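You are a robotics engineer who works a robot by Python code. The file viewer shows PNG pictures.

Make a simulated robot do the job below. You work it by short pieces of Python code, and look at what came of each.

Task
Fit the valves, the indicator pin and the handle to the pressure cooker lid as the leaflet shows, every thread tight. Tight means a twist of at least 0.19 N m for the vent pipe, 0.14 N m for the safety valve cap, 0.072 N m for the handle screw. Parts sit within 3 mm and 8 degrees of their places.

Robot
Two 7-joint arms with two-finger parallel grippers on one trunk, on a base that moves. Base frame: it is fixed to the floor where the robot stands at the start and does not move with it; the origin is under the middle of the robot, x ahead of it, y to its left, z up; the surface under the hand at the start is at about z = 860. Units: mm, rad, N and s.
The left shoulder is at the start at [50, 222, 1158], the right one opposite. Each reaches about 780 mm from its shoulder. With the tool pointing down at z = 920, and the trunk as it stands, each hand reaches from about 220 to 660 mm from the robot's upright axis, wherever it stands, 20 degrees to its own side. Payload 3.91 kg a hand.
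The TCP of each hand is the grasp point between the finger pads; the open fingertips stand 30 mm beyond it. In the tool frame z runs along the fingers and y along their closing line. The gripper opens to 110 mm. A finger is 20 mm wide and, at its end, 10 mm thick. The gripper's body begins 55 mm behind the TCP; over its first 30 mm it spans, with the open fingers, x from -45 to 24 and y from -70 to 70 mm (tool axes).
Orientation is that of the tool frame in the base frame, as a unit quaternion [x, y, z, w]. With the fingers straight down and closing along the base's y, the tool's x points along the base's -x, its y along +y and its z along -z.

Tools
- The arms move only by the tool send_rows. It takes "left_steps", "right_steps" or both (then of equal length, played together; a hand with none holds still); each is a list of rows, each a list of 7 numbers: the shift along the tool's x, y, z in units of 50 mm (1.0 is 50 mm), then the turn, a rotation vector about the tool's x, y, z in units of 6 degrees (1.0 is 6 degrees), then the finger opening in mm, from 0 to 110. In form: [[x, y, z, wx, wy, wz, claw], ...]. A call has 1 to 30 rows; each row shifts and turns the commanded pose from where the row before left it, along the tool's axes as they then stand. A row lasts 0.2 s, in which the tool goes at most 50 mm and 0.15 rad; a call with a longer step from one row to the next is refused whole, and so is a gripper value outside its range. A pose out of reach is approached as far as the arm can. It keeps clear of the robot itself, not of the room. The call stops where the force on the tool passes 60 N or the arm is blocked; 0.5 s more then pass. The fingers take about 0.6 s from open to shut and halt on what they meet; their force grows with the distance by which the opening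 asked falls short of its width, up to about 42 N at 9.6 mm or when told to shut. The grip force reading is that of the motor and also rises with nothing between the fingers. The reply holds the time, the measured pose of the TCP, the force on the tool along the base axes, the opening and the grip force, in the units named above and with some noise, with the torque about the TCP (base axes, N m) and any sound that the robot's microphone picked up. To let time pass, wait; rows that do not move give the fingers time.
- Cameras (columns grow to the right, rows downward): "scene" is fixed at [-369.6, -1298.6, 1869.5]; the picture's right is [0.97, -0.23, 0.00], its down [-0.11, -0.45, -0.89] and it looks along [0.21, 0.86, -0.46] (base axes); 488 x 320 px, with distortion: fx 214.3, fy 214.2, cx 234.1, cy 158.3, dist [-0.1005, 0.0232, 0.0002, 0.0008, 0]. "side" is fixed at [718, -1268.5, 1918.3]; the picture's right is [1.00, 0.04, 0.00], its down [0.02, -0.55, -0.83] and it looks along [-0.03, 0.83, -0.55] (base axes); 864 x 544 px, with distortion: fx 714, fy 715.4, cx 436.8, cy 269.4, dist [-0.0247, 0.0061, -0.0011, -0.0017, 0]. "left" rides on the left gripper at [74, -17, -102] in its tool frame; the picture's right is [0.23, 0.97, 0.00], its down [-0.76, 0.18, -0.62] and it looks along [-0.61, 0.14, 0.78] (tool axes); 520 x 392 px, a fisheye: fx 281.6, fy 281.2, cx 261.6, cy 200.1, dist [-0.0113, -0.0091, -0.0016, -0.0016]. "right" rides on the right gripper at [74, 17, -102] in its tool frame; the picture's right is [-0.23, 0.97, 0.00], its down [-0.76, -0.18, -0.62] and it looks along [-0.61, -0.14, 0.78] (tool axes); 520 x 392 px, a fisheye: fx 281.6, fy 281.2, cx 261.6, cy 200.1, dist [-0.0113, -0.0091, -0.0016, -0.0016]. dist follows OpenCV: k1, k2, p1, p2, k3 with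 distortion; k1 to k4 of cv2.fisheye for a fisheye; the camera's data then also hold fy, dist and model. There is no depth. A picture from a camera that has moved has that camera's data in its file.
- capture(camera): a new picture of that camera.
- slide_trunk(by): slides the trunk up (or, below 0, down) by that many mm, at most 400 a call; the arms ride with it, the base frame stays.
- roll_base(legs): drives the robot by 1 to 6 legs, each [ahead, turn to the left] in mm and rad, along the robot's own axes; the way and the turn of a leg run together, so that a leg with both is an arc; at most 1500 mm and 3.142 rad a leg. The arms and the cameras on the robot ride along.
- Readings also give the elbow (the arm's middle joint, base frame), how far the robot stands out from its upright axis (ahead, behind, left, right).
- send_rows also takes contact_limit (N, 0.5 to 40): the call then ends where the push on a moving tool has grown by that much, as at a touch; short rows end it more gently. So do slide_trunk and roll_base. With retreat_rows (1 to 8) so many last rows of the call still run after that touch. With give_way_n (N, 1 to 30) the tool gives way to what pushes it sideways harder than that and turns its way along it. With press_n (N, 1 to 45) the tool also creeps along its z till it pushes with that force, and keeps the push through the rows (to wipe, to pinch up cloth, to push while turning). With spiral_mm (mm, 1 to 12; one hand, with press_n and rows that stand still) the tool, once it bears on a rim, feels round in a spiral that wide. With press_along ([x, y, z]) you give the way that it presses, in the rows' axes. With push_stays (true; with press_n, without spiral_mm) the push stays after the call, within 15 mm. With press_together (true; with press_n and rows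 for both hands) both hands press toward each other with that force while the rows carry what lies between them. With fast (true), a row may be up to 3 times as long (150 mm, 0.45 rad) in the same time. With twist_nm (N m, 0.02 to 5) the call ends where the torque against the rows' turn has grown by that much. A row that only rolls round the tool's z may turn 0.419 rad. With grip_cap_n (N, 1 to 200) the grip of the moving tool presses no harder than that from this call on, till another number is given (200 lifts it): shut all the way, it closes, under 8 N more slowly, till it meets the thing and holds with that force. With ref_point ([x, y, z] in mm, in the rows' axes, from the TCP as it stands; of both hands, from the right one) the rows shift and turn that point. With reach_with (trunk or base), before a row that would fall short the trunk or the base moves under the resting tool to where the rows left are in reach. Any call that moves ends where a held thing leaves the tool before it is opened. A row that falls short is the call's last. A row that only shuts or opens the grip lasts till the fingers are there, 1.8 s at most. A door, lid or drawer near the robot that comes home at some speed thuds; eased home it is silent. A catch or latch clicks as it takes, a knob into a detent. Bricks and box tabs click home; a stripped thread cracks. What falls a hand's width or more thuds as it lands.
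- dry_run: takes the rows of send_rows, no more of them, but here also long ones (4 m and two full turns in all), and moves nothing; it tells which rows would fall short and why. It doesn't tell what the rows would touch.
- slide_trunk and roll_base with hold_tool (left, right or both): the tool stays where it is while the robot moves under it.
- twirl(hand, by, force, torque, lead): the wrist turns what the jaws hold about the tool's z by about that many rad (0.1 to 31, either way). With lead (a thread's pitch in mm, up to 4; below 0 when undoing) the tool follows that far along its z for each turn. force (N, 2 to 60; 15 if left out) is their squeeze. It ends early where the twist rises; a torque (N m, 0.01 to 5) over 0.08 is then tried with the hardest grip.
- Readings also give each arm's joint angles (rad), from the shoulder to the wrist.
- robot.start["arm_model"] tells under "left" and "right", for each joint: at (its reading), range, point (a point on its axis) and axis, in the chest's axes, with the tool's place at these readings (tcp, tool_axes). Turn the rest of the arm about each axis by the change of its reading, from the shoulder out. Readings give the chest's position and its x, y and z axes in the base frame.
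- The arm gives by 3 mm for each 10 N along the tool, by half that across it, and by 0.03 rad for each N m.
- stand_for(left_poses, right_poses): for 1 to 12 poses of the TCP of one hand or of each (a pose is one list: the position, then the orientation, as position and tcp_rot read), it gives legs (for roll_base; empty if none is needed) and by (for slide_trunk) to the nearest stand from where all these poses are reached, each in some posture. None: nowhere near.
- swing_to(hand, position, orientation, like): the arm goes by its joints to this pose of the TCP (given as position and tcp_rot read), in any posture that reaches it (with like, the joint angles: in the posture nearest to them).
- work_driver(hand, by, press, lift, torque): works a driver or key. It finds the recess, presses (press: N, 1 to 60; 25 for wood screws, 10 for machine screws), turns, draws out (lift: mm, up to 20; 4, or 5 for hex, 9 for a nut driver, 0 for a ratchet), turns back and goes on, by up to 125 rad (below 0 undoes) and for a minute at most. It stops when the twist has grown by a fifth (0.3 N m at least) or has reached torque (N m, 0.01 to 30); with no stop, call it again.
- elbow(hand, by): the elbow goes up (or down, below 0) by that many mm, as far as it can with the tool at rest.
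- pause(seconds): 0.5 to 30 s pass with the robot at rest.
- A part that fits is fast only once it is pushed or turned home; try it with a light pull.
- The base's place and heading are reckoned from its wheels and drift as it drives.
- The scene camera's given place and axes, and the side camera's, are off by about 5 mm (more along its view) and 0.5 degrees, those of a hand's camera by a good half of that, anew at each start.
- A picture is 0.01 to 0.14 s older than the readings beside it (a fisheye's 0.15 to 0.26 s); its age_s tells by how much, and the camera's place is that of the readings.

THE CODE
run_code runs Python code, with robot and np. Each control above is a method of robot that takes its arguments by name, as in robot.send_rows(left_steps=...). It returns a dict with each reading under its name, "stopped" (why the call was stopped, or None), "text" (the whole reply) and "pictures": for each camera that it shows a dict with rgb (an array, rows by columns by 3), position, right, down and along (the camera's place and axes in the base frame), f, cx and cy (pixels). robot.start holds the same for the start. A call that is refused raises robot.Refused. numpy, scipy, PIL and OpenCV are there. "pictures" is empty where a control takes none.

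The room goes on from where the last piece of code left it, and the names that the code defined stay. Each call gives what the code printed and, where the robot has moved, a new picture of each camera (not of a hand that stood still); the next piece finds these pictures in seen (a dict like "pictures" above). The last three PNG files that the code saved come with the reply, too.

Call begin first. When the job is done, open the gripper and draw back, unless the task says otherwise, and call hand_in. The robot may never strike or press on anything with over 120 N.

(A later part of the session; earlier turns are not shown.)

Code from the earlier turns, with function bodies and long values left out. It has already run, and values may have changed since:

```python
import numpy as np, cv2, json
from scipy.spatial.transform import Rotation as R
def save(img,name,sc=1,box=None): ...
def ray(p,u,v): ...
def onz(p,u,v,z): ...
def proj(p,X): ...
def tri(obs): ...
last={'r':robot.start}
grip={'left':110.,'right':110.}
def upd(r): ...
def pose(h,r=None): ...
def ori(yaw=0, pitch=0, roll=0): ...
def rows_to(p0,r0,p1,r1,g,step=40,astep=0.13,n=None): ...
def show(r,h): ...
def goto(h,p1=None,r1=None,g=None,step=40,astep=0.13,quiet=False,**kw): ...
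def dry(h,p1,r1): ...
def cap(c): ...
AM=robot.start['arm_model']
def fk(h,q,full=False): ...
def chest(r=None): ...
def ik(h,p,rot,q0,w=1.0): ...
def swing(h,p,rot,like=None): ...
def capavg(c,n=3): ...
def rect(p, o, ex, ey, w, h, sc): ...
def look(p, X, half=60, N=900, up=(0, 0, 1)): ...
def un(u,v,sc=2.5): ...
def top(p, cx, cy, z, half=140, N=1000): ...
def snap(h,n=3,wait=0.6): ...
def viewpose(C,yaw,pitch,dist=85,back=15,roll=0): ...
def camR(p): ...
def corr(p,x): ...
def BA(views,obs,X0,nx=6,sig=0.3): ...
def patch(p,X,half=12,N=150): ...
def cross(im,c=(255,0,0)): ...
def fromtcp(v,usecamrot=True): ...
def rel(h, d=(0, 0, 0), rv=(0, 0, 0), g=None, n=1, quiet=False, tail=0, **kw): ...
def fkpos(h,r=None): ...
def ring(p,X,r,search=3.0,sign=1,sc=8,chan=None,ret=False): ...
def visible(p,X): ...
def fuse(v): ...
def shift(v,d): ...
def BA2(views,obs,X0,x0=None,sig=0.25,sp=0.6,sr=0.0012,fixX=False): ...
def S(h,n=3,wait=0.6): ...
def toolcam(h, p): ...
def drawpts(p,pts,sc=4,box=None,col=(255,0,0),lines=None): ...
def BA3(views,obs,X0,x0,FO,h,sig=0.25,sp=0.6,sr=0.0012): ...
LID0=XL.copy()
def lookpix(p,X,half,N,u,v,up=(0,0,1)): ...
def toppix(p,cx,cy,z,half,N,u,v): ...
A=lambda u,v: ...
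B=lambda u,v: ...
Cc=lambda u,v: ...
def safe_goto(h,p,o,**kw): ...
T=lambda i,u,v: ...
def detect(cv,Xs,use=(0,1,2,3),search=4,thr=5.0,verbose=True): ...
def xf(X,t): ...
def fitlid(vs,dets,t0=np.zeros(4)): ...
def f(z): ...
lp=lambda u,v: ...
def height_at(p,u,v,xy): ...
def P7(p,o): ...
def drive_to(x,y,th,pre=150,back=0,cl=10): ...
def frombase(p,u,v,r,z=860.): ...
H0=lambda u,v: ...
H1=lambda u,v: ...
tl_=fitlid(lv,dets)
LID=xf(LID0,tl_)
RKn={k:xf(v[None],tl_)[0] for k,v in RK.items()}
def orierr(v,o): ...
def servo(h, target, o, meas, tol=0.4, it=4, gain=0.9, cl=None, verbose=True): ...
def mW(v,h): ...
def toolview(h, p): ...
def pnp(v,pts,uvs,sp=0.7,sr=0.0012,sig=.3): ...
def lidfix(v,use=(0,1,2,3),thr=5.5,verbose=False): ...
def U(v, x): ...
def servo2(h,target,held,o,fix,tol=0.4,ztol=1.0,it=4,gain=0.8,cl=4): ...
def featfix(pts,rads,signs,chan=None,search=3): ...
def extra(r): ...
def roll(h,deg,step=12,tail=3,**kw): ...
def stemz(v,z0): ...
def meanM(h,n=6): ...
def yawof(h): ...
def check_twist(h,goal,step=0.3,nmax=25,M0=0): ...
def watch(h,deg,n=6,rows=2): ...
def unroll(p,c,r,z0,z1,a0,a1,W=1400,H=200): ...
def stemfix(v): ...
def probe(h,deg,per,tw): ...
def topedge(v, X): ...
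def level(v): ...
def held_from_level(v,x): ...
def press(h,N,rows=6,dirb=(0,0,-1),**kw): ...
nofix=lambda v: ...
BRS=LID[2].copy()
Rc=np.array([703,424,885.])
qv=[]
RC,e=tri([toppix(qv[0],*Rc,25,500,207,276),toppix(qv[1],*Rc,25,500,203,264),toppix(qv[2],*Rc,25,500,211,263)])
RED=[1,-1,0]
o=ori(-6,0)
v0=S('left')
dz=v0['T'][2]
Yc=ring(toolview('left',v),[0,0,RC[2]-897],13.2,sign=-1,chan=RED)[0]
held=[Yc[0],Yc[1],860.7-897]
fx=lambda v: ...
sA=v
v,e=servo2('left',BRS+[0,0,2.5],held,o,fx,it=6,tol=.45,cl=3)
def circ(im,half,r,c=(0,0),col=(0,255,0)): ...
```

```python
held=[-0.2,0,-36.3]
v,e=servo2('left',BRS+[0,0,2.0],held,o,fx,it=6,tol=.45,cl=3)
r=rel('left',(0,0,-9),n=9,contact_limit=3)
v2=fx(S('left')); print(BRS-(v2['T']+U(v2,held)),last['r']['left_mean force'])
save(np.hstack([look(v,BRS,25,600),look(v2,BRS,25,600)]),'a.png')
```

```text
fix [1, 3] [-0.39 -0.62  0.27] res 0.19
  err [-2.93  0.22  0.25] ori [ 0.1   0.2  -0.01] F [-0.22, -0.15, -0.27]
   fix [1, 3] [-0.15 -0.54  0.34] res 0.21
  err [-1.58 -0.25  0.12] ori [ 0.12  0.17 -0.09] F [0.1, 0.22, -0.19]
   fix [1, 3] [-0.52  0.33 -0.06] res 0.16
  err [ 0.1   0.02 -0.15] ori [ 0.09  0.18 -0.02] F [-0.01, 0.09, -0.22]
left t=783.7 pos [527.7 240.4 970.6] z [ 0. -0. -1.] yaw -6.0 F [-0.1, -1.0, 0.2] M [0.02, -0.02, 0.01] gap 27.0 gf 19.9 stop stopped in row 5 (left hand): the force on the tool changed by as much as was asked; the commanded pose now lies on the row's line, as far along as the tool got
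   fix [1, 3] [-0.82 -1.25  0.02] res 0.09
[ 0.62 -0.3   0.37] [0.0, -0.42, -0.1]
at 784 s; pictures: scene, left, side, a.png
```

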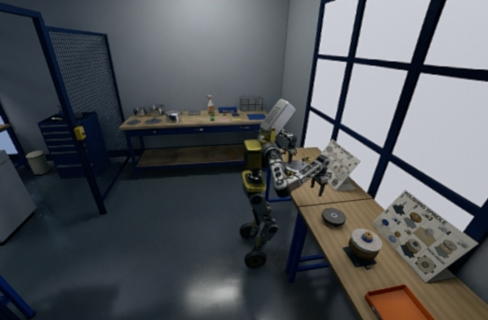

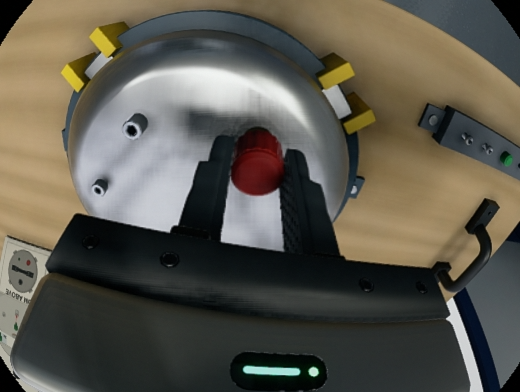

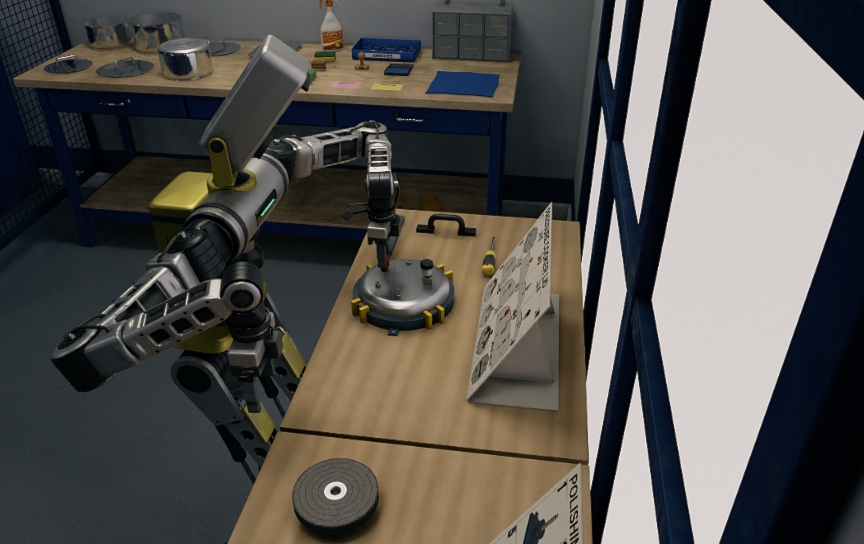

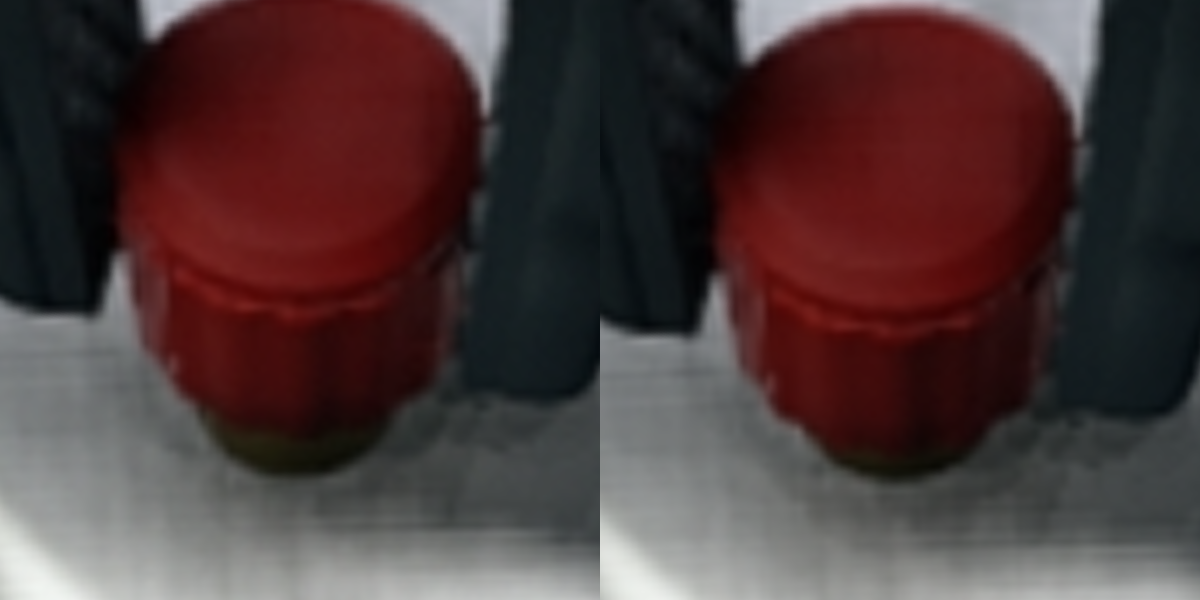

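```python
rel('left',(0.6,-0.3,0),quiet=True)
press('left',5,6)
v2=fx(S('left')); print(BRS-(v2['T']+U(v2,held)),last['r']['left_mean force'],last['r']['left_moment'])
print(meanM('left',5))
```

```text
left t=786.1 pos [527.8 240.4 970.6] z [ 0. -0. -1.] yaw -6.0 F [-3.4, 1.2, 5.7] M [0.0, 0.04, -0.06] gap 27.0 gf 19.4 stop None
   meanF [-2.89, 1.22, 4.41] []
   fix [1, 3] [-0.83 -1.23  0.09] res 0.11
[ 0.61 -0.28  0.35] [-3.0, 1.49, 4.93] [0.02, 0.09, -0.04]
(array([ 0.01,  0.07, -0.02]), array([-3.05,  1.24,  5.08]))
at 789 s; pictures: scene, side
```

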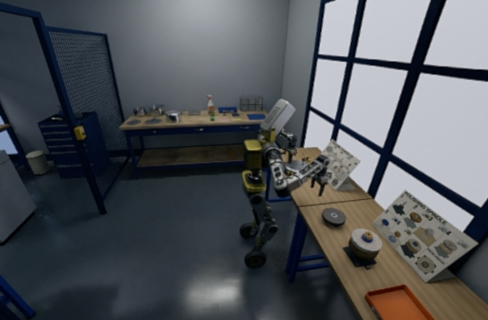

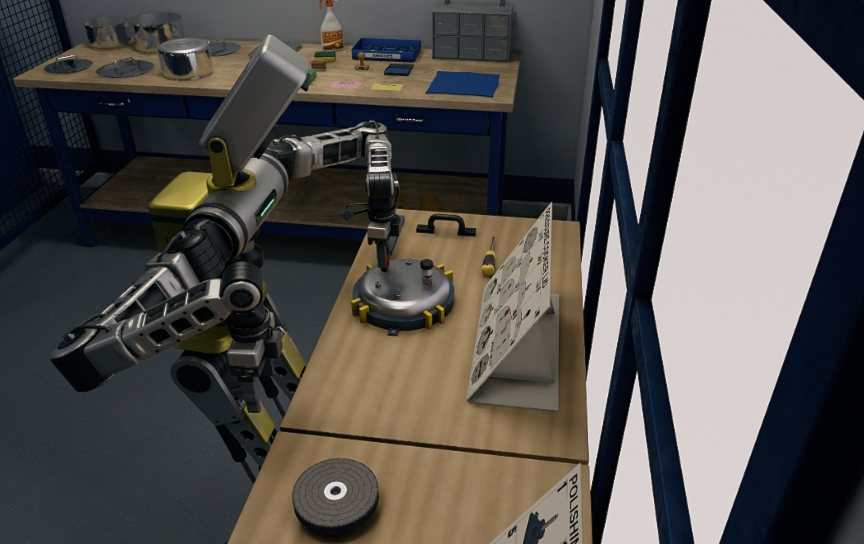

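```python
rel('left',(0.1,-0.2,2.8),n=2,quiet=True)
v=fx(S('left')); print(BRS-(v['T']+U(v,held)),last['r']['left_mean force'])
r=rel('left',(0,0,-9),n=9,contact_limit=3)
v2=fx(S('left')); print(BRS-(v2['T']+U(v2,held)),last['r']['left_mean force'])
```

```text
fix [1, 3] [-0.47 -0.24 -0.2 ] res 0.10
[ 0.89 -0.37  0.35] [-1.76, 2.09, 0.09]
left t=791.7 pos [526.5 239.4 972. ] z [ 0. -0. -1.] yaw -6.0 F [-0.4, 0.9, 0.5] M [0.02, 0.02, -0.02] gap 27.0 gf 19.9 stop stopped in row 3 (left hand): the force on the tool changed by as much as was asked; the commanded pose now lies on the row's line, as far along as the tool got
   fix [1, 3] [-0.51 -0.25 -0.09] res 0.10
[ 0.91 -0.42  0.28] [-1.17, 0.29, -0.11]
at 792 s; pictures: scene, side
```

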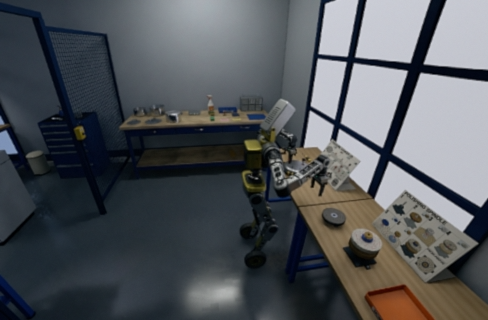

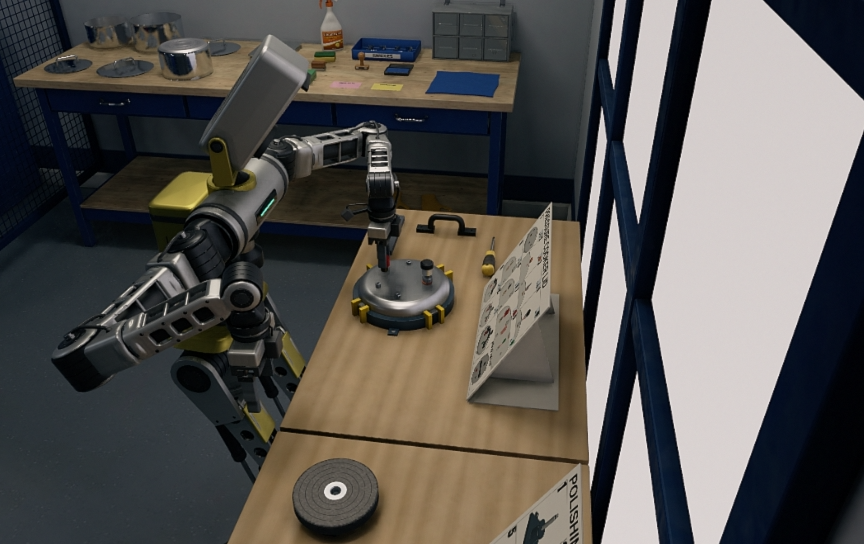

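```python
print(extra(last['r']))
roll('left',60,press_n=5,twist_nm=0.1)
roll('left',60,press_n=5,twist_nm=0.1)
roll('left',60,press_n=5,twist_nm=0.1)
v2=S('left'); print(BRS-(v2['T']+U(v2,held)),last['r']['left_mean force'])
r=rel('left',(0,0,3.5),n=5,contact_limit=9,tail=3); print(r.get('left_mean force'),extra(r))
save(look(v2,BRS,25,600),'a.png')
```

```text
['stops so far: 1']
left t=794.0 pos [526.5 239.2 971.7] z [ 0. -0. -1.] yaw -65.7 F [-3.3, 1.7, 5.6] M [0.01, 0.15, 0.05] gap 27.0 gf 19.7 stop None
   meanF [-3.07, 1.21, 4.84] ["left joints allow a turn about the tool's z of: [3.142, -2.618]", 'stops so far: 1']
left t=795.8 pos [527.8 239.  970. ] z [-0. -0. -1.] yaw -125.9 F [-2.1, 1.2, 5.6] M [0.04, 0.1, 0.04] gap 26.9 gf 19.7 stop None
   meanF [-3.2, 1.17, 4.82] ["left joints allow a turn about the tool's z of: [2.094, -3.665]", 'stops so far: 1']
left t=797.6 pos [527.7 239.1 969.8] z [-0.  0. -1.] yaw 174.2 F [-2.7, 1.4, 5.2] M [0.05, 0.11, 0.0] gap 26.9 gf 19.4 stop None
   meanF [-3.23, 1.27, 4.31] ["left joints allow a turn about the tool's z of: [1.047, -4.712]", 'stops so far: 1']
[ 0.27 -0.46  1.75] [-3.41, 1.2, 5.02]
left t=800.0 pos [527.9 239.1 970.1] z [-0.01  0.   -1.  ] yaw 174.2 F [-3.3, -0.5, -4.4] M [0.1, 0.12, 0.0] gap 26.9 gf 19.9 stop None
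[-2.33, -0.47, -4.44] ["left joints allow a turn about the tool's z of: [1.047, -4.712]", 'stops so far: 1']
at 800 s; pictures: scene, left, side, a.png
```

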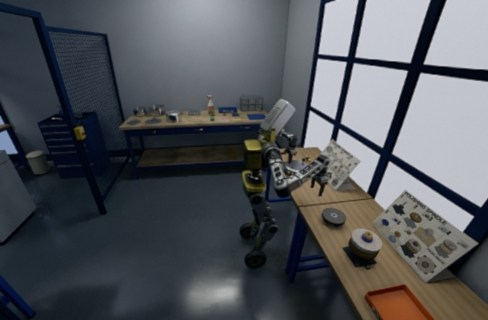

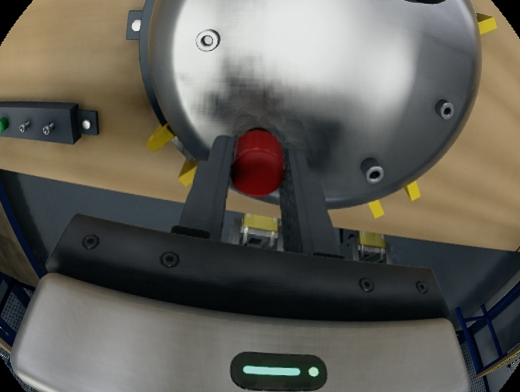

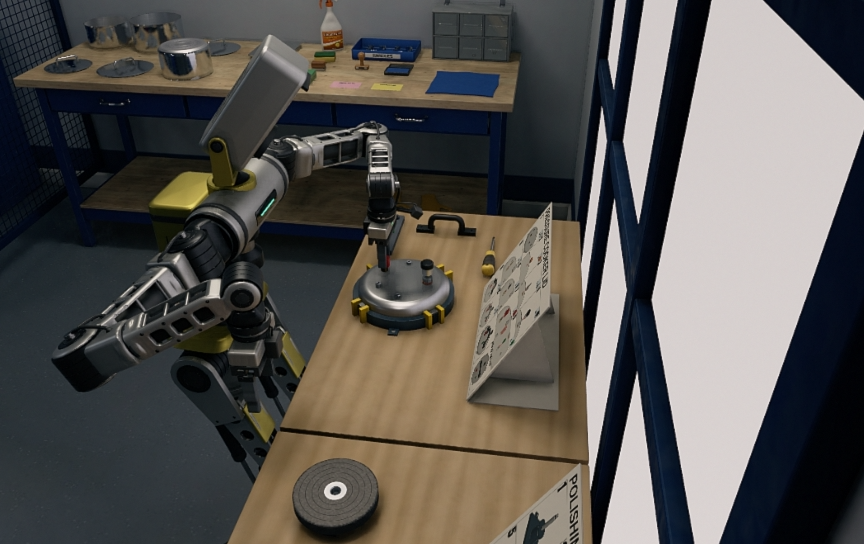

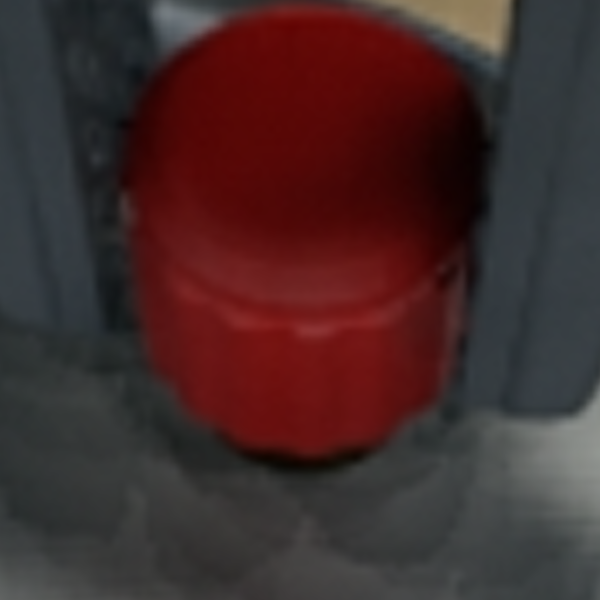

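```python
rel('left',(-0.4,0,-1.4),n=2,quiet=True); print(meanM('left',2))
r=upd(robot.twirl(hand='left',by=12.5,force=15,torque=0.19,lead=1.5)); show(r,'left'); print(extra(r)); grip['left']=max(36,r['left_finger_gap'])
v2=S('left'); print(v2['T'])
save(np.hstack([look(v2,BRS,25,600),circ(top(toolview('left',v2),0,0,-12.3,20,600),20,13.2)]),'a.png')
```

```text
(array([ 0.08,  0.12, -0.01]), array([-2.68, -0.29, -2.99]))
left t=845.9 pos [527.8 240.2 968.1] z [ 0.   -0.01 -1.  ] yaw 177.5 F [0.9, 0.4, 0.9] M [0.01, -0.04, -0.02] gap 41.9 gf 0.1 stop None
['stops so far: 1', 'fingers rolled: 12.497', 'strokes: 5']
[527.06 240.75 968.82]
at 847 s; pictures: scene, left, side, a.png
```

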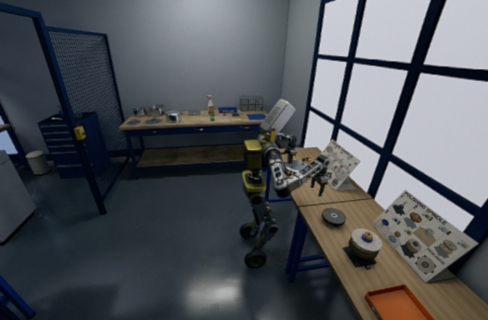

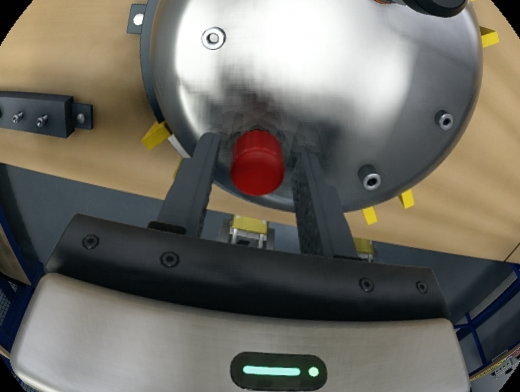

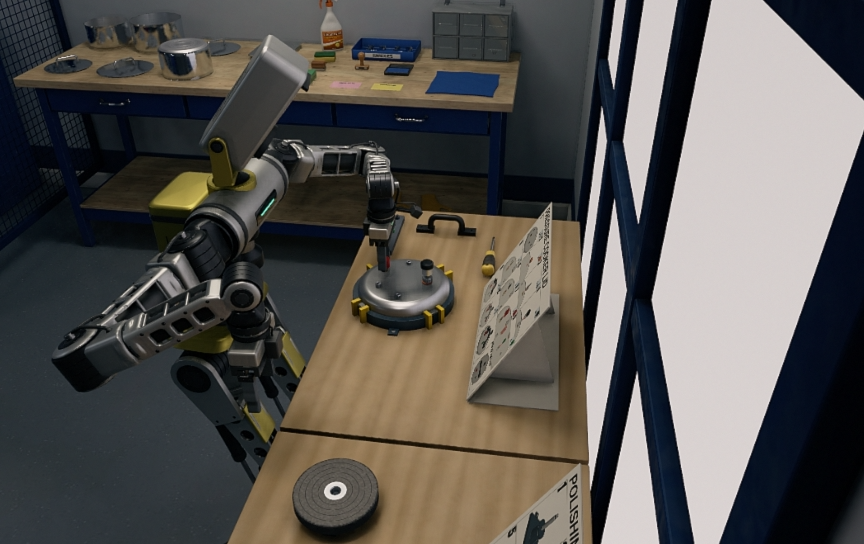

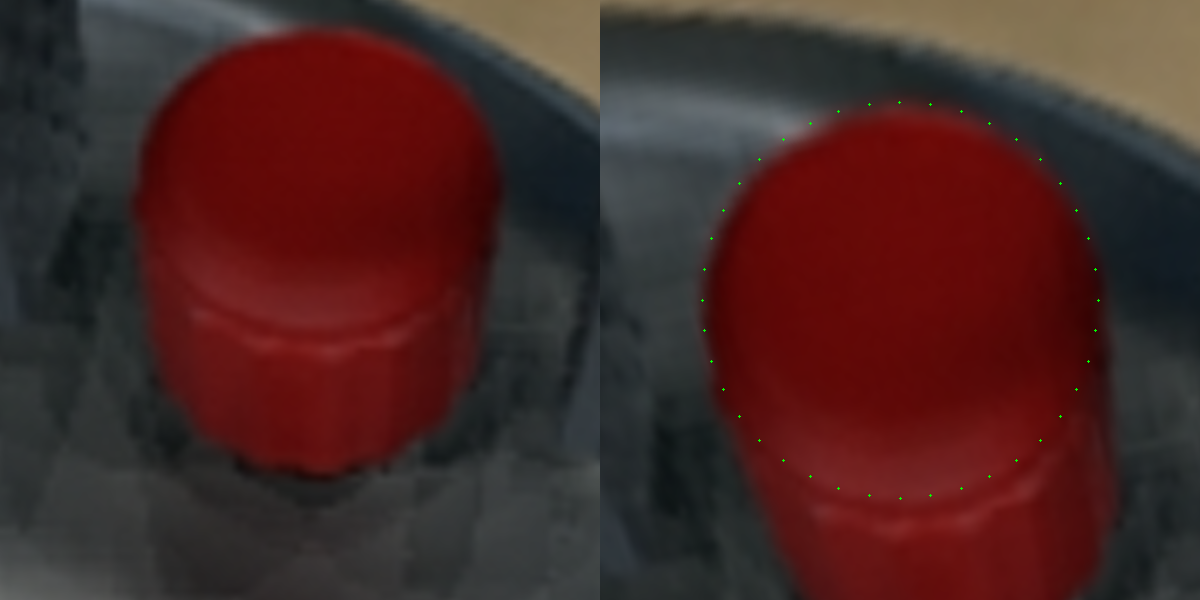

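```python
for i in range(2):
    r=upd(robot.twirl(hand='left',by=12.5,force=15,torque=0.19,lead=1.5)); show(r,'left'); print(extra(r)); grip['left']=max(36,r['left_finger_gap'])
    if r['stopped']: break
v2=S('left'); print(v2['T'])
save(np.hstack([look(v2,BRS,25,600),circ(top(toolview('left',v2),0,0,-12.3,20,600),20,13.2)]),'a.png')
```

```text
left t=868.4 pos [528.  240.1 968.1] z [ 0.  0. -1.] yaw -125.0 F [0.0, 0.4, -0.1] M [-0.03, -0.01, 0.0] gap 42.1 gf 0.0 stop the twist at the wrist rose to the torque asked for
['stops so far: 1', 'fingers rolled: 3.159', 'strokes: 3', 'stopped: the twist at the wrist rose to the torque asked for']
[527.29 239.94 968.1 ]
at 869 s; pictures: scene, left, side, a.png
```

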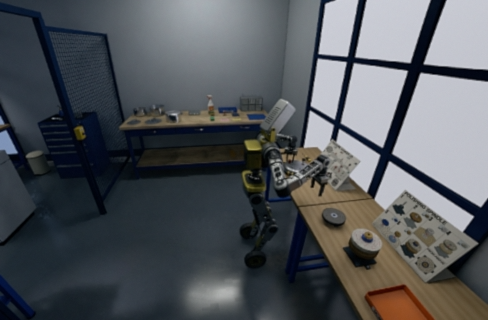

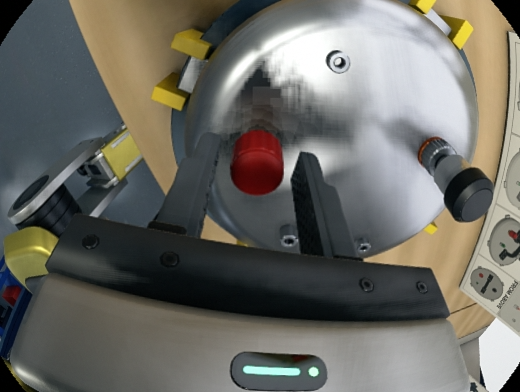

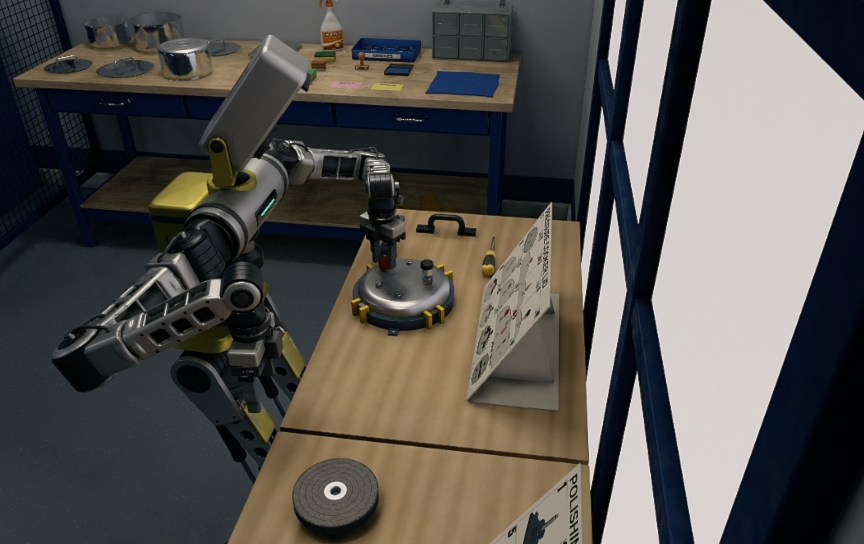

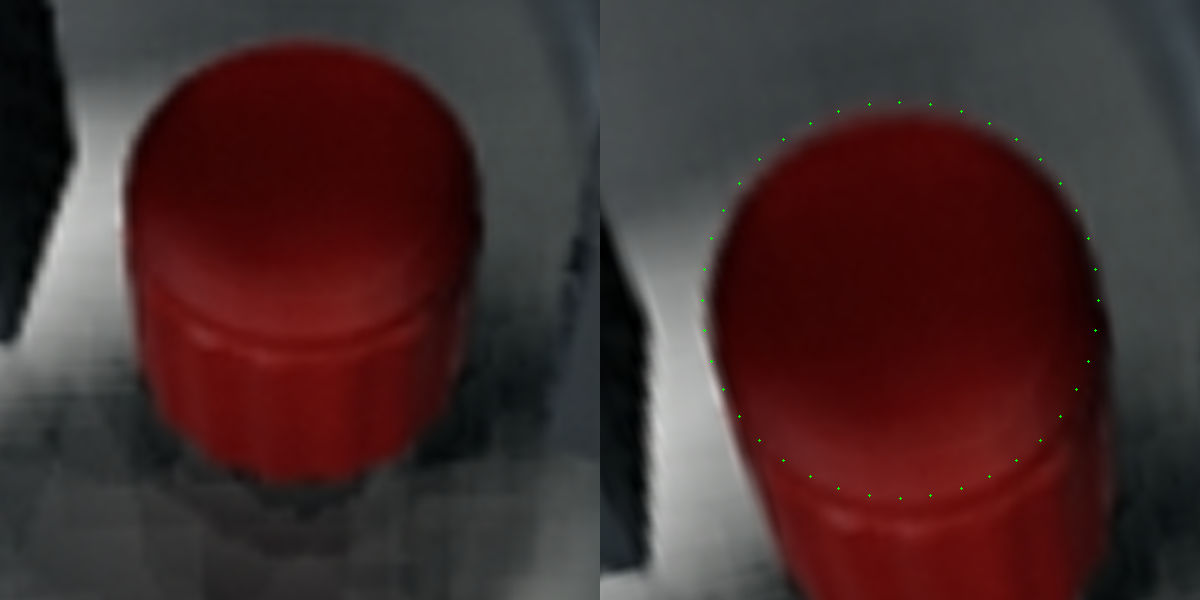

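```python
rel('left',g=32,tail=1,quiet=True); rel('left',g=0,tail=5,grip_cap_n=30)
print(meanM('left',4))
for i in range(3): probe('left',1.2,0.6,0.35)
```

```text
left t=871.4 pos [528.1 240.2 968.1] z [ 0.  0. -1.] yaw -125.0 F [1.1, 0.1, 0.0] M [0.01, -0.02, 0.01] gap 26.3 gf 25.0 stop None
(array([-0.01,  0.  ,  0.02]), array([0.09, 0.21, 0.06]))
cmd 1.2 per 0.6 tw 0.35 turned 0.8/0.9 dt 0.8 Mz [0.29, 0.2, 0.11, 0.12] stop None []
cmd 1.2 per 0.6 tw 0.35 turned 0.8/1.2 dt 0.6 Mz [0.27, 0.25, 0.18, 0.16] stop None []
cmd 1.2 per 0.6 tw 0.35 turned 0.8/1.0 dt 0.6 Mz [0.27, 0.22, 0.22, 0.26] stop None []
at 880 s; pictures: scene, left, side
```

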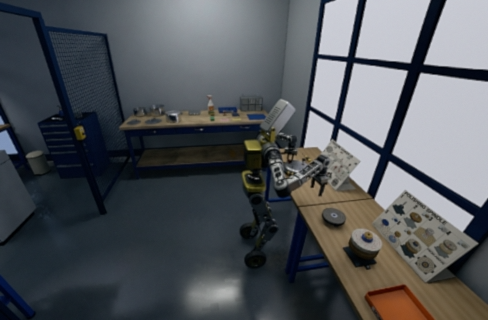

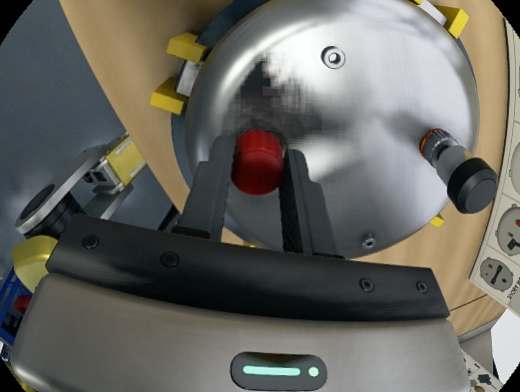

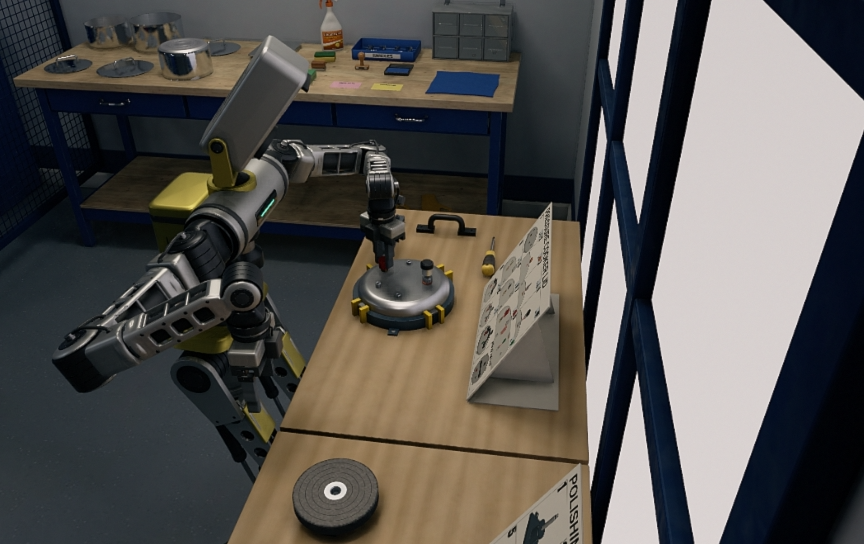

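```python
rel('left',g=34,tail=2,quiet=True); rel('left',g=46,tail=1,quiet=True)
rel('left',(0,0,55),n=3,quiet=True)
roll('left',-70,step=20,tail=0)
lv=[];C=np.array([555,190,935.])
for yaw,pitch,d in [(-50,15,90),(-6,5,90),(25,5,90)]:
    pp,o_=viewpose(C,yaw,pitch,d)
    if safe_goto('left',pp,o_,quiet=True,g=110): lv.append(S('left'))
dets=[detect(v,LID,(0,1,3),search=4) for v in lv]
t2=fitlid(lv,dets,tl_); print(xf(LID0,t2)-LID)
save(np.hstack([look(v,BRS+[0,0,5],30,500) for v in lv]),'a.png')
Gp=RKn['green'].copy(); qv=[]
goto('left',[520,450,1030],ori(-6,0),quiet=True)
for yaw,pitch,d in [(40,25,65),(-60,20,65),(-6,0,60)]:
    pp,o_=viewpose(Gp,yaw,pitch,d,0)
    if safe_goto('left',pp,o_,g=50,quiet=True): qv.append(S('left'))
save(np.vstack([np.hstack([cross(top(v,*Gp,15,500)) for v in qv]),np.hstack([look(v,Gp-[0,0,5],15,500) for v in qv])]),'b.png')
```

```text
left t=884.1 pos [ 528.4  238.7 1022.4] z [-0. -0. -1.] yaw -58.4 F [0.2, 0.1, 0.9] M [0.0, 0.01, 0.01] gap 46.1 gf 0.0 stop None
   meanF None ["left joints allow a turn about the tool's z of: [3.316, -2.443]", 'stops so far: 1']
  bL [ 0.8  -0.13] 8.6;  bR [ 0.14 -0.39] 8.4;  pin [ 0.27 -0.71] 9.5;
  bL [0.03 0.59] 9.4;  bR [-0.16 -0.05] 10.5;  pin [-0.45  0.57] 6.5;
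  bL [ 0.22 -0.58] 8.5;  bR [ 0.47 -0.4 ] 10.4;  pin [ 0.25 -0.39] 8.3;
lid shift [2.11 6.35 0.27] yaw 1.15 res 0.15
[[ 0.03 -0.08  0.5 ]
 [-0.18 -0.07  0.5 ]
 [-0.02 -0.    0.5 ]
 [-0.13  0.01  0.5 ]
 [-0.08 -0.16  0.5 ]]
at 902 s; pictures: scene, left, side, a.png, b.png
```

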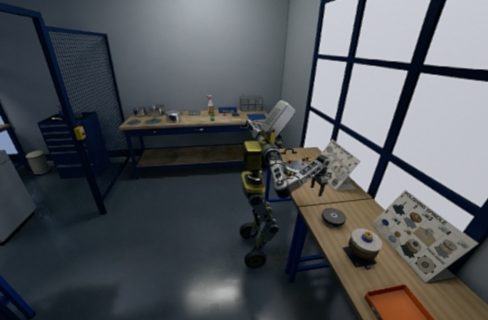

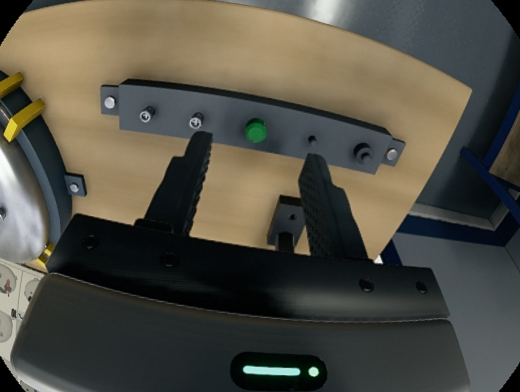

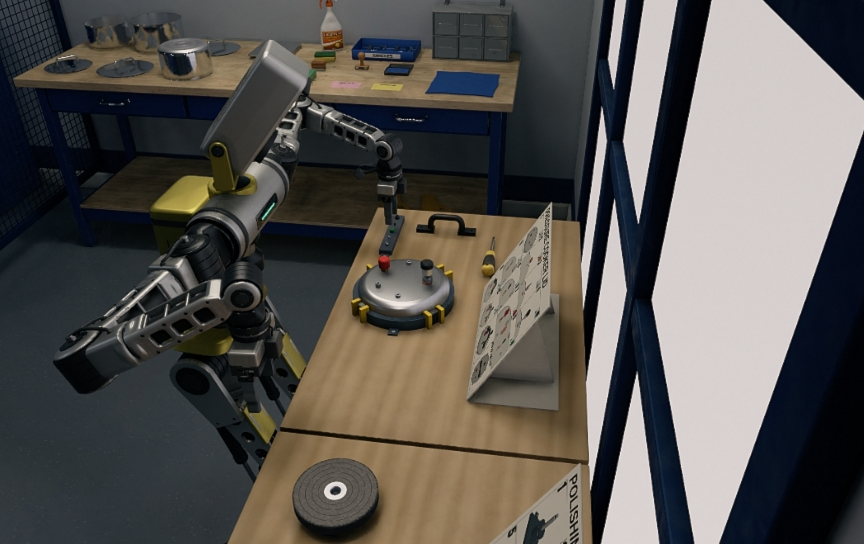

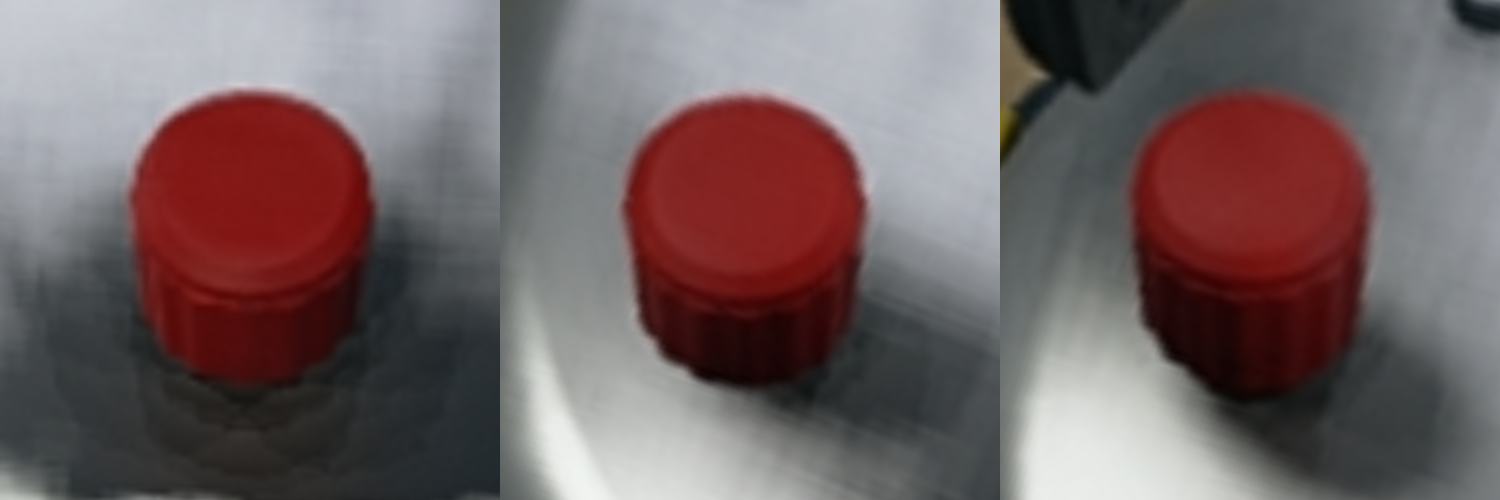

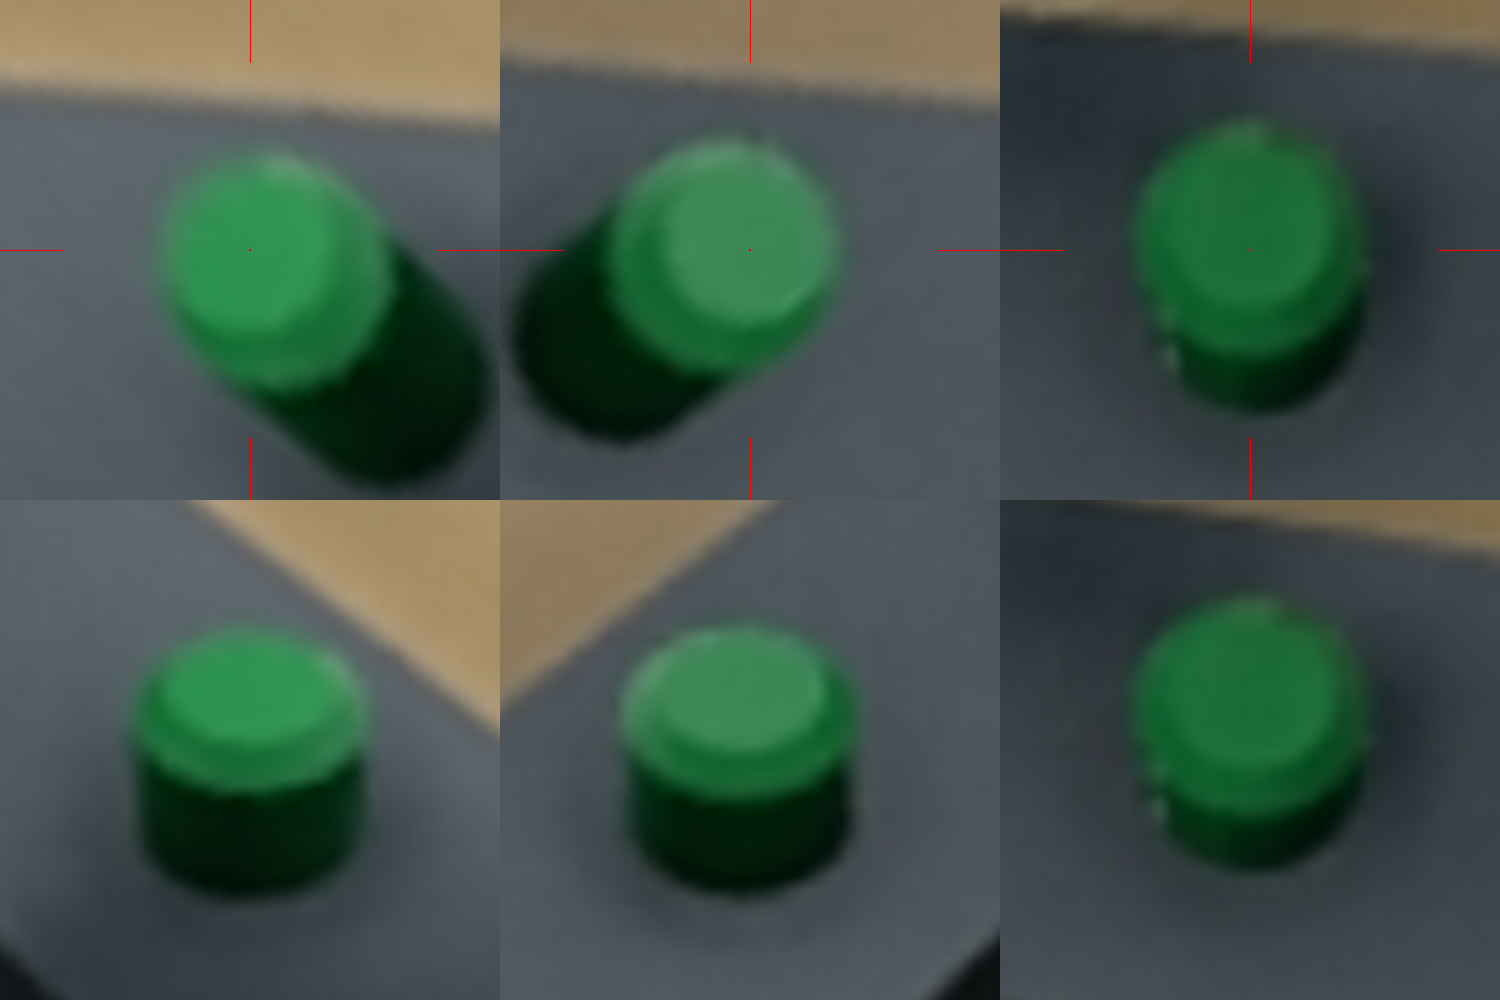

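```python
GP,e=tri([toppix(qv[0],*Gp,15,500,278,272),toppix(qv[1],*Gp,15,500,224,257),toppix(qv[2],*Gp,15,500,250,237)]); print(GP,e)
bz=[]
for v,u,w in [(qv[0],248,399),(qv[1],240,395),(qv[2],254,372)]:
    d=GP-v['position']; d[2]=0; d/=np.linalg.norm(d); bz.append(height_at(*lookpix(v,Gp-[0,0,5],15,500,u,w),GP-7*d)[2])
print(bz)
print([ring(v,GP,7,sign=-1,chan=[-.7,1.4,-.4])[0]-GP for v in qv])
o=ori(-6,0); GREEN=[-.7,1.4,-.4]; fx=featfix([GP],[7],[-1],GREEN)
rel('left',g=26,tail=1,quiet=True)
v,e=servo2('left',[GP[0],GP[1],925],[0,0,0],o,fx,it=1)
v,e=servo2('left',[GP[0],GP[1],909.5],[0,0,0],o,fx,it=5,tol=.45,ztol=.8)
save(circ(top(toolview('left',v),0,0,GP[2]-v['T'][2],15,500),15,7),'a.png')
```

```text
[515.32 505.4  885.6 ] [0.54, 0.21, 0.71]
[np.float64(876.3051152437172), np.float64(876.8164048840106), np.float64(878.0740137208381)]
[array([-0.85, -0.09,  0.  ]), array([-0.25,  0.1 ,  0.  ]), array([0.42, 0.09, 0.  ])]
   fix [-0.36  0.02 -0.16] sc 6.0
  err [  0.4   -1.38 -24.05] ori [-0.02  0.08 -0.01] F [0.03, 0.25, 0.43]
   fix [-0.46 -0.79 -0.28] sc 6.2
  err [0.16 0.93 1.99] ori [-0.02  0.11 -0.05] F [0.22, -0.11, 0.12]
   fix [-0.37 -0.85 -0.24] sc 6.1
  err [  0.07   0.93 -13.66] ori [-0.02  0.12 -0.06] F [-0.23, 0.13, -0.08]
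   fix [-0.3   0.14 -0.17] sc 6.1
  err [-0.19 -0.19 -1.77] ori [-0.03  0.11 -0.04] F [0.2, -0.29, 0.36]
   fix [-0.14 -0.92 -0.13] sc 5.8
  err [-0.32  0.69 -0.31] ori [ 0.01  0.12 -0.03] F [-0.08, -0.33, 0.41]
   fix [-0.91 -0.21 -0.48] sc 5.9
  err [-0.8  -0.22 -0.11] ori [ 0.03  0.11 -0.01] F [-0.11, 0.02, 0.12]
   fix [-0.2   0.02 -0.12] sc 5.6
  err [ 0.8  -0.42 -0.66] ori [0.01 0.11 0.  ] F [-0.02, -0.61, 0.21]
   fix [-0.62  0.1  -0.34] sc 5.8
  err [-0.56 -0.24  0.88] ori [0.01 0.13 0.01] F [-0.11, 0.05, 0.39]
at 913 s; pictures: scene, left, side, a.png
```

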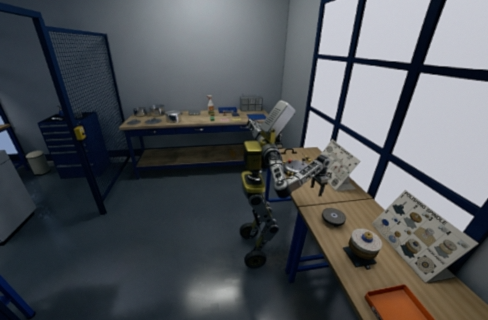

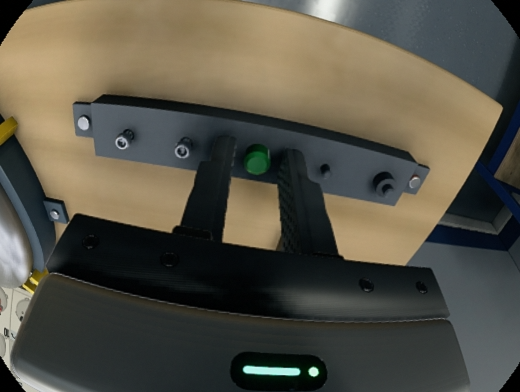

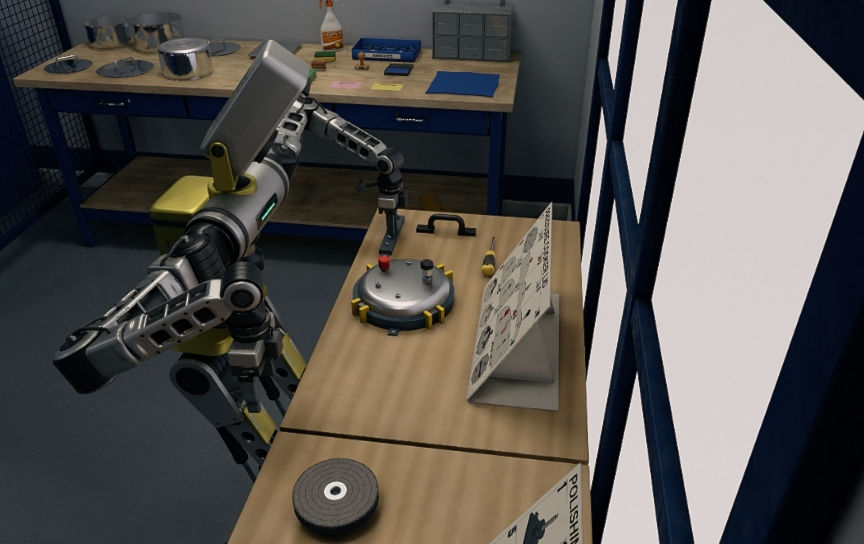

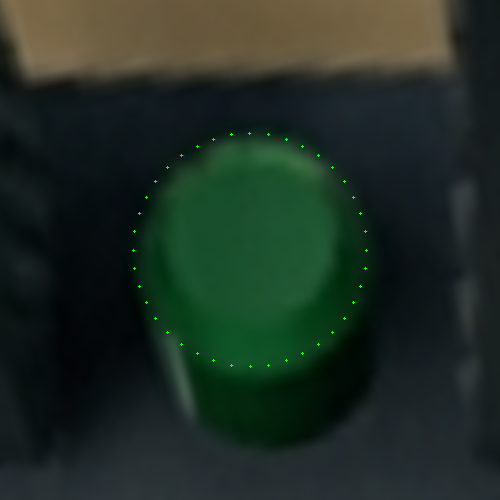

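```python
rel('left',g=19,tail=2,quiet=True)
rel('left',g=0,tail=5,grip_cap_n=18)
v0=S('left'); dzp=v0['T'][2]; print(dzp,last['r']['left_mean force'])
rel('left',(0,0,20),n=10,contact_limit=8)
rel('left',(0,0,100),n=3,quiet=True)
PIN=LID[3].copy()
goto('left',[500,330,1030],o,quiet=True)
goto('left',PIN+[0,0,85],o)
v=S('left')
save(np.hstack([circ(top(toolview('left',w),0,0,GP[2]-dzp,15,500),15,7) for w in (v0,v)]),'a.png')
print(last['r']['right_joint angles'])
for yaw in (60,75,90):
    oo_=ori(yaw,50); tp=PIN+[0,0,35]-R.from_euler('z',yaw,degrees=True).apply([85,17,0])
    print(yaw,tp); dry('right',tp,oo_)
```

```text
left t=915.8 pos [516.2 505.6 908.8] z [ 0.  0. -1.] yaw -6.0 F [0.4, -0.1, 0.1] M [-0.05, 0.01, 0.03] gap 12.8 gf 13.0 stop None
908.9563385900681 [-0.17, 0.3, -0.04]
left t=918.8 pos [516.2 505.9 927.9] z [ 0.  0. -1.] yaw -6.1 F [-0.4, -0.1, 0.2] M [-0.01, 0.0, -0.01] gap 12.7 gf 15.7 stop None
left t=922.9 pos [ 521.8  162.8 1021. ] z [ 0.  0. -1.] yaw -6.0 F [0.8, -0.6, -0.5] M [-0.02, -0.03, -0.01] gap 12.7 gf 16.5 stop None
[1.784, 1.777, -1.295, 2.1, -1.353, 2.009, -2.89]
60 [492.72  81.66 967.92]
right hand would fall short: row 2, 3, 4, 5 (row 2: joint 4 at its end (1 is at the shoulder); short by 24.0 mm and 0.07 rad; another posture of the arm reaches the last pose; with reach_with the robot looks for a place from which the rows are in reach)
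75 [514.92  77.27 967.92]
right hand would fall short: row 3, 4, 5 (row 3: joint 4 at its end (1 is at the shoulder); short by 20.0 mm and 0.052 rad; another posture of the arm reaches the last pose; with reach_with the robot looks for a place from which the rows are in reach)
90 [537.5   78.77 967.92]
right hand would fall short: row 3, 4, 5, 6 (row 3: joint 7 at its end (1 is at the shoulder); short by 36.0 mm and 0.14 rad; another posture of the arm reaches the last pose; with reach_with the robot looks for a place from which the rows are in reach)
at 923 s; pictures: scene, left, side, a.png
```

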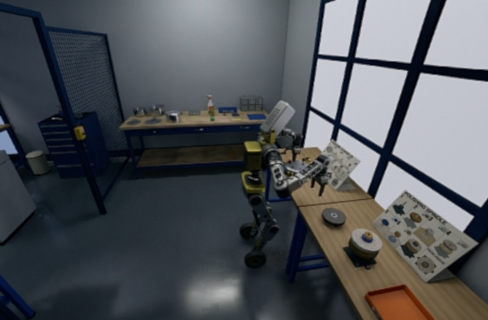

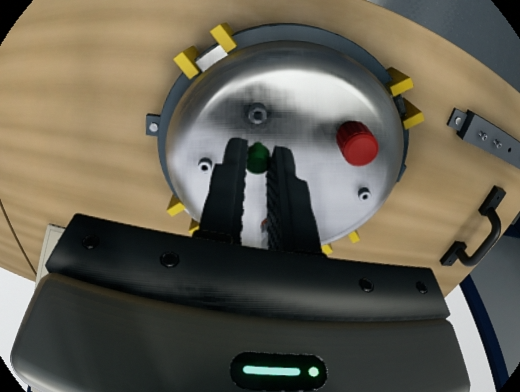

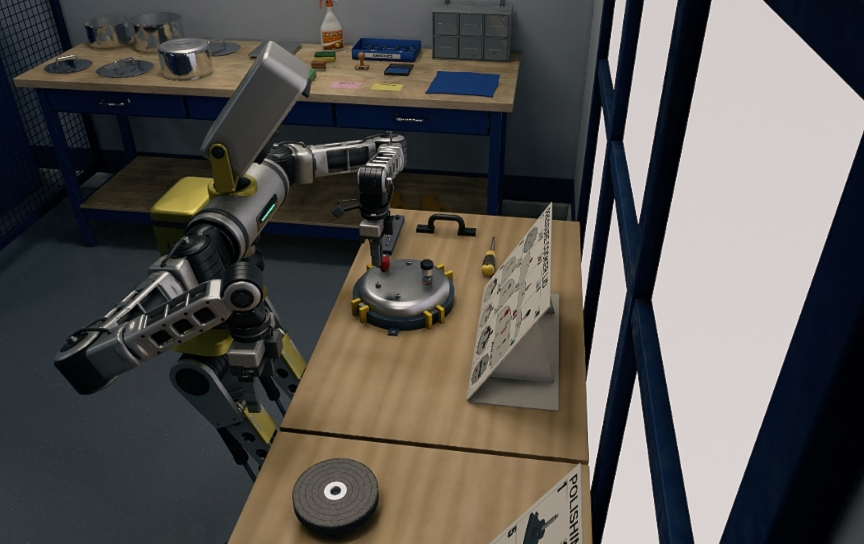

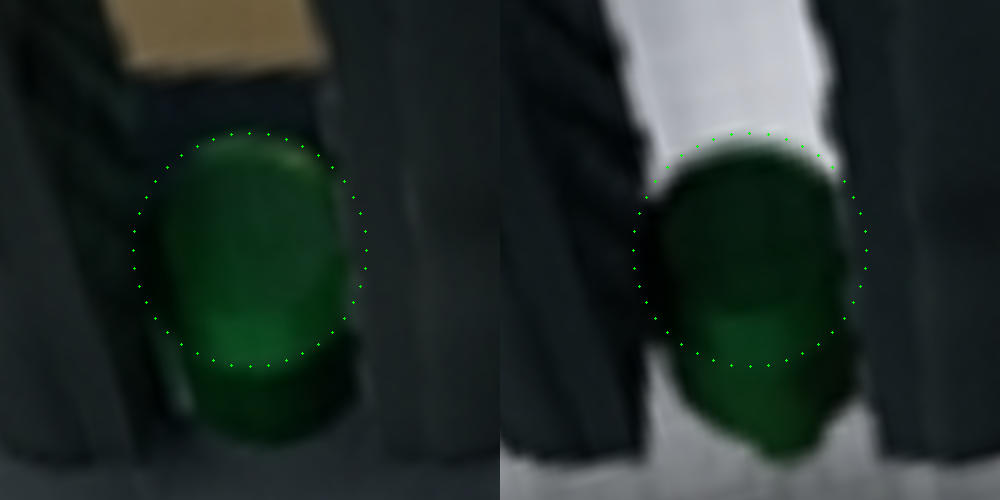

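```python
def postures(h,p,o,n=25,seed=0):
    rng=np.random.default_rng(seed); rg=np.array(AM[h]['range']); out=[]
    for i in range(n):
        q0=rng.uniform(rg[:,0],rg[:,1]); q,e,el=ik(h,p,o,q0,w=0.3)
        if e<1.5:
            m=np.min(np.minimum(q-rg[:,0],rg[:,1]-q)); out.append((m,q,el))
    out.sort(key=lambda t:-t[0]); return out
oo_=ori(80,50); tp=PIN+[0,0,38]-R.from_euler('z',80,degrees=True).apply([85,17,0]); print(tp)
for m,q,el in postures('right',tp,oo_)[:10]: print('%.2f'%m,q,el)
```

```text
[522.48  77.11 970.92]
0.31 [ 0.45  0.33 -0.63  2.2   1.08 -1.47 -0.38] [ 343.28 -237.1   918.78]
0.31 [ 0.5   0.4  -0.7   2.2   1.12 -1.4  -0.34] [ 351.24 -255.53  931.44]
0.31 [ 0.7   0.56 -0.92  2.2   1.21 -1.17 -0.24] [ 374.51 -300.2   977.03]
0.28 [ 0.39  0.26 -0.57  2.2  -2.1   1.56  2.72] [ 334.47 -215.25  906.83]
0.28 [ 1.96  0.53 -2.28  2.2   1.15 -0.11  0.44] [ 448.84 -299.47 1256.13]
0.22 [ 2.01  0.48 -2.35  2.2  -2.5   0.05 -2.16] [ 450.14 -288.28 1271.44]
0.20 [ 2.03  0.47 -2.37  2.2   0.13 -0.04  1.51] [ 450.51 -283.77 1276.99]
0.14 [ 0.23 -0.09 -0.34  2.2   0.82 -1.87 -0.66] [ 303.49 -113.74  884.51]
0.02 [ 0.91  0.67 -1.15  2.2  -1.87  0.97  2.98] [ 394.06 -327.32 1025.6 ]
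0.02 [ 1.81  0.62 -2.12  2.2  -1.79  0.26 -2.98] [ 443.85 -321.29 1217.3 ]
at 923 s; pictures: none, as the robot has not moved
```

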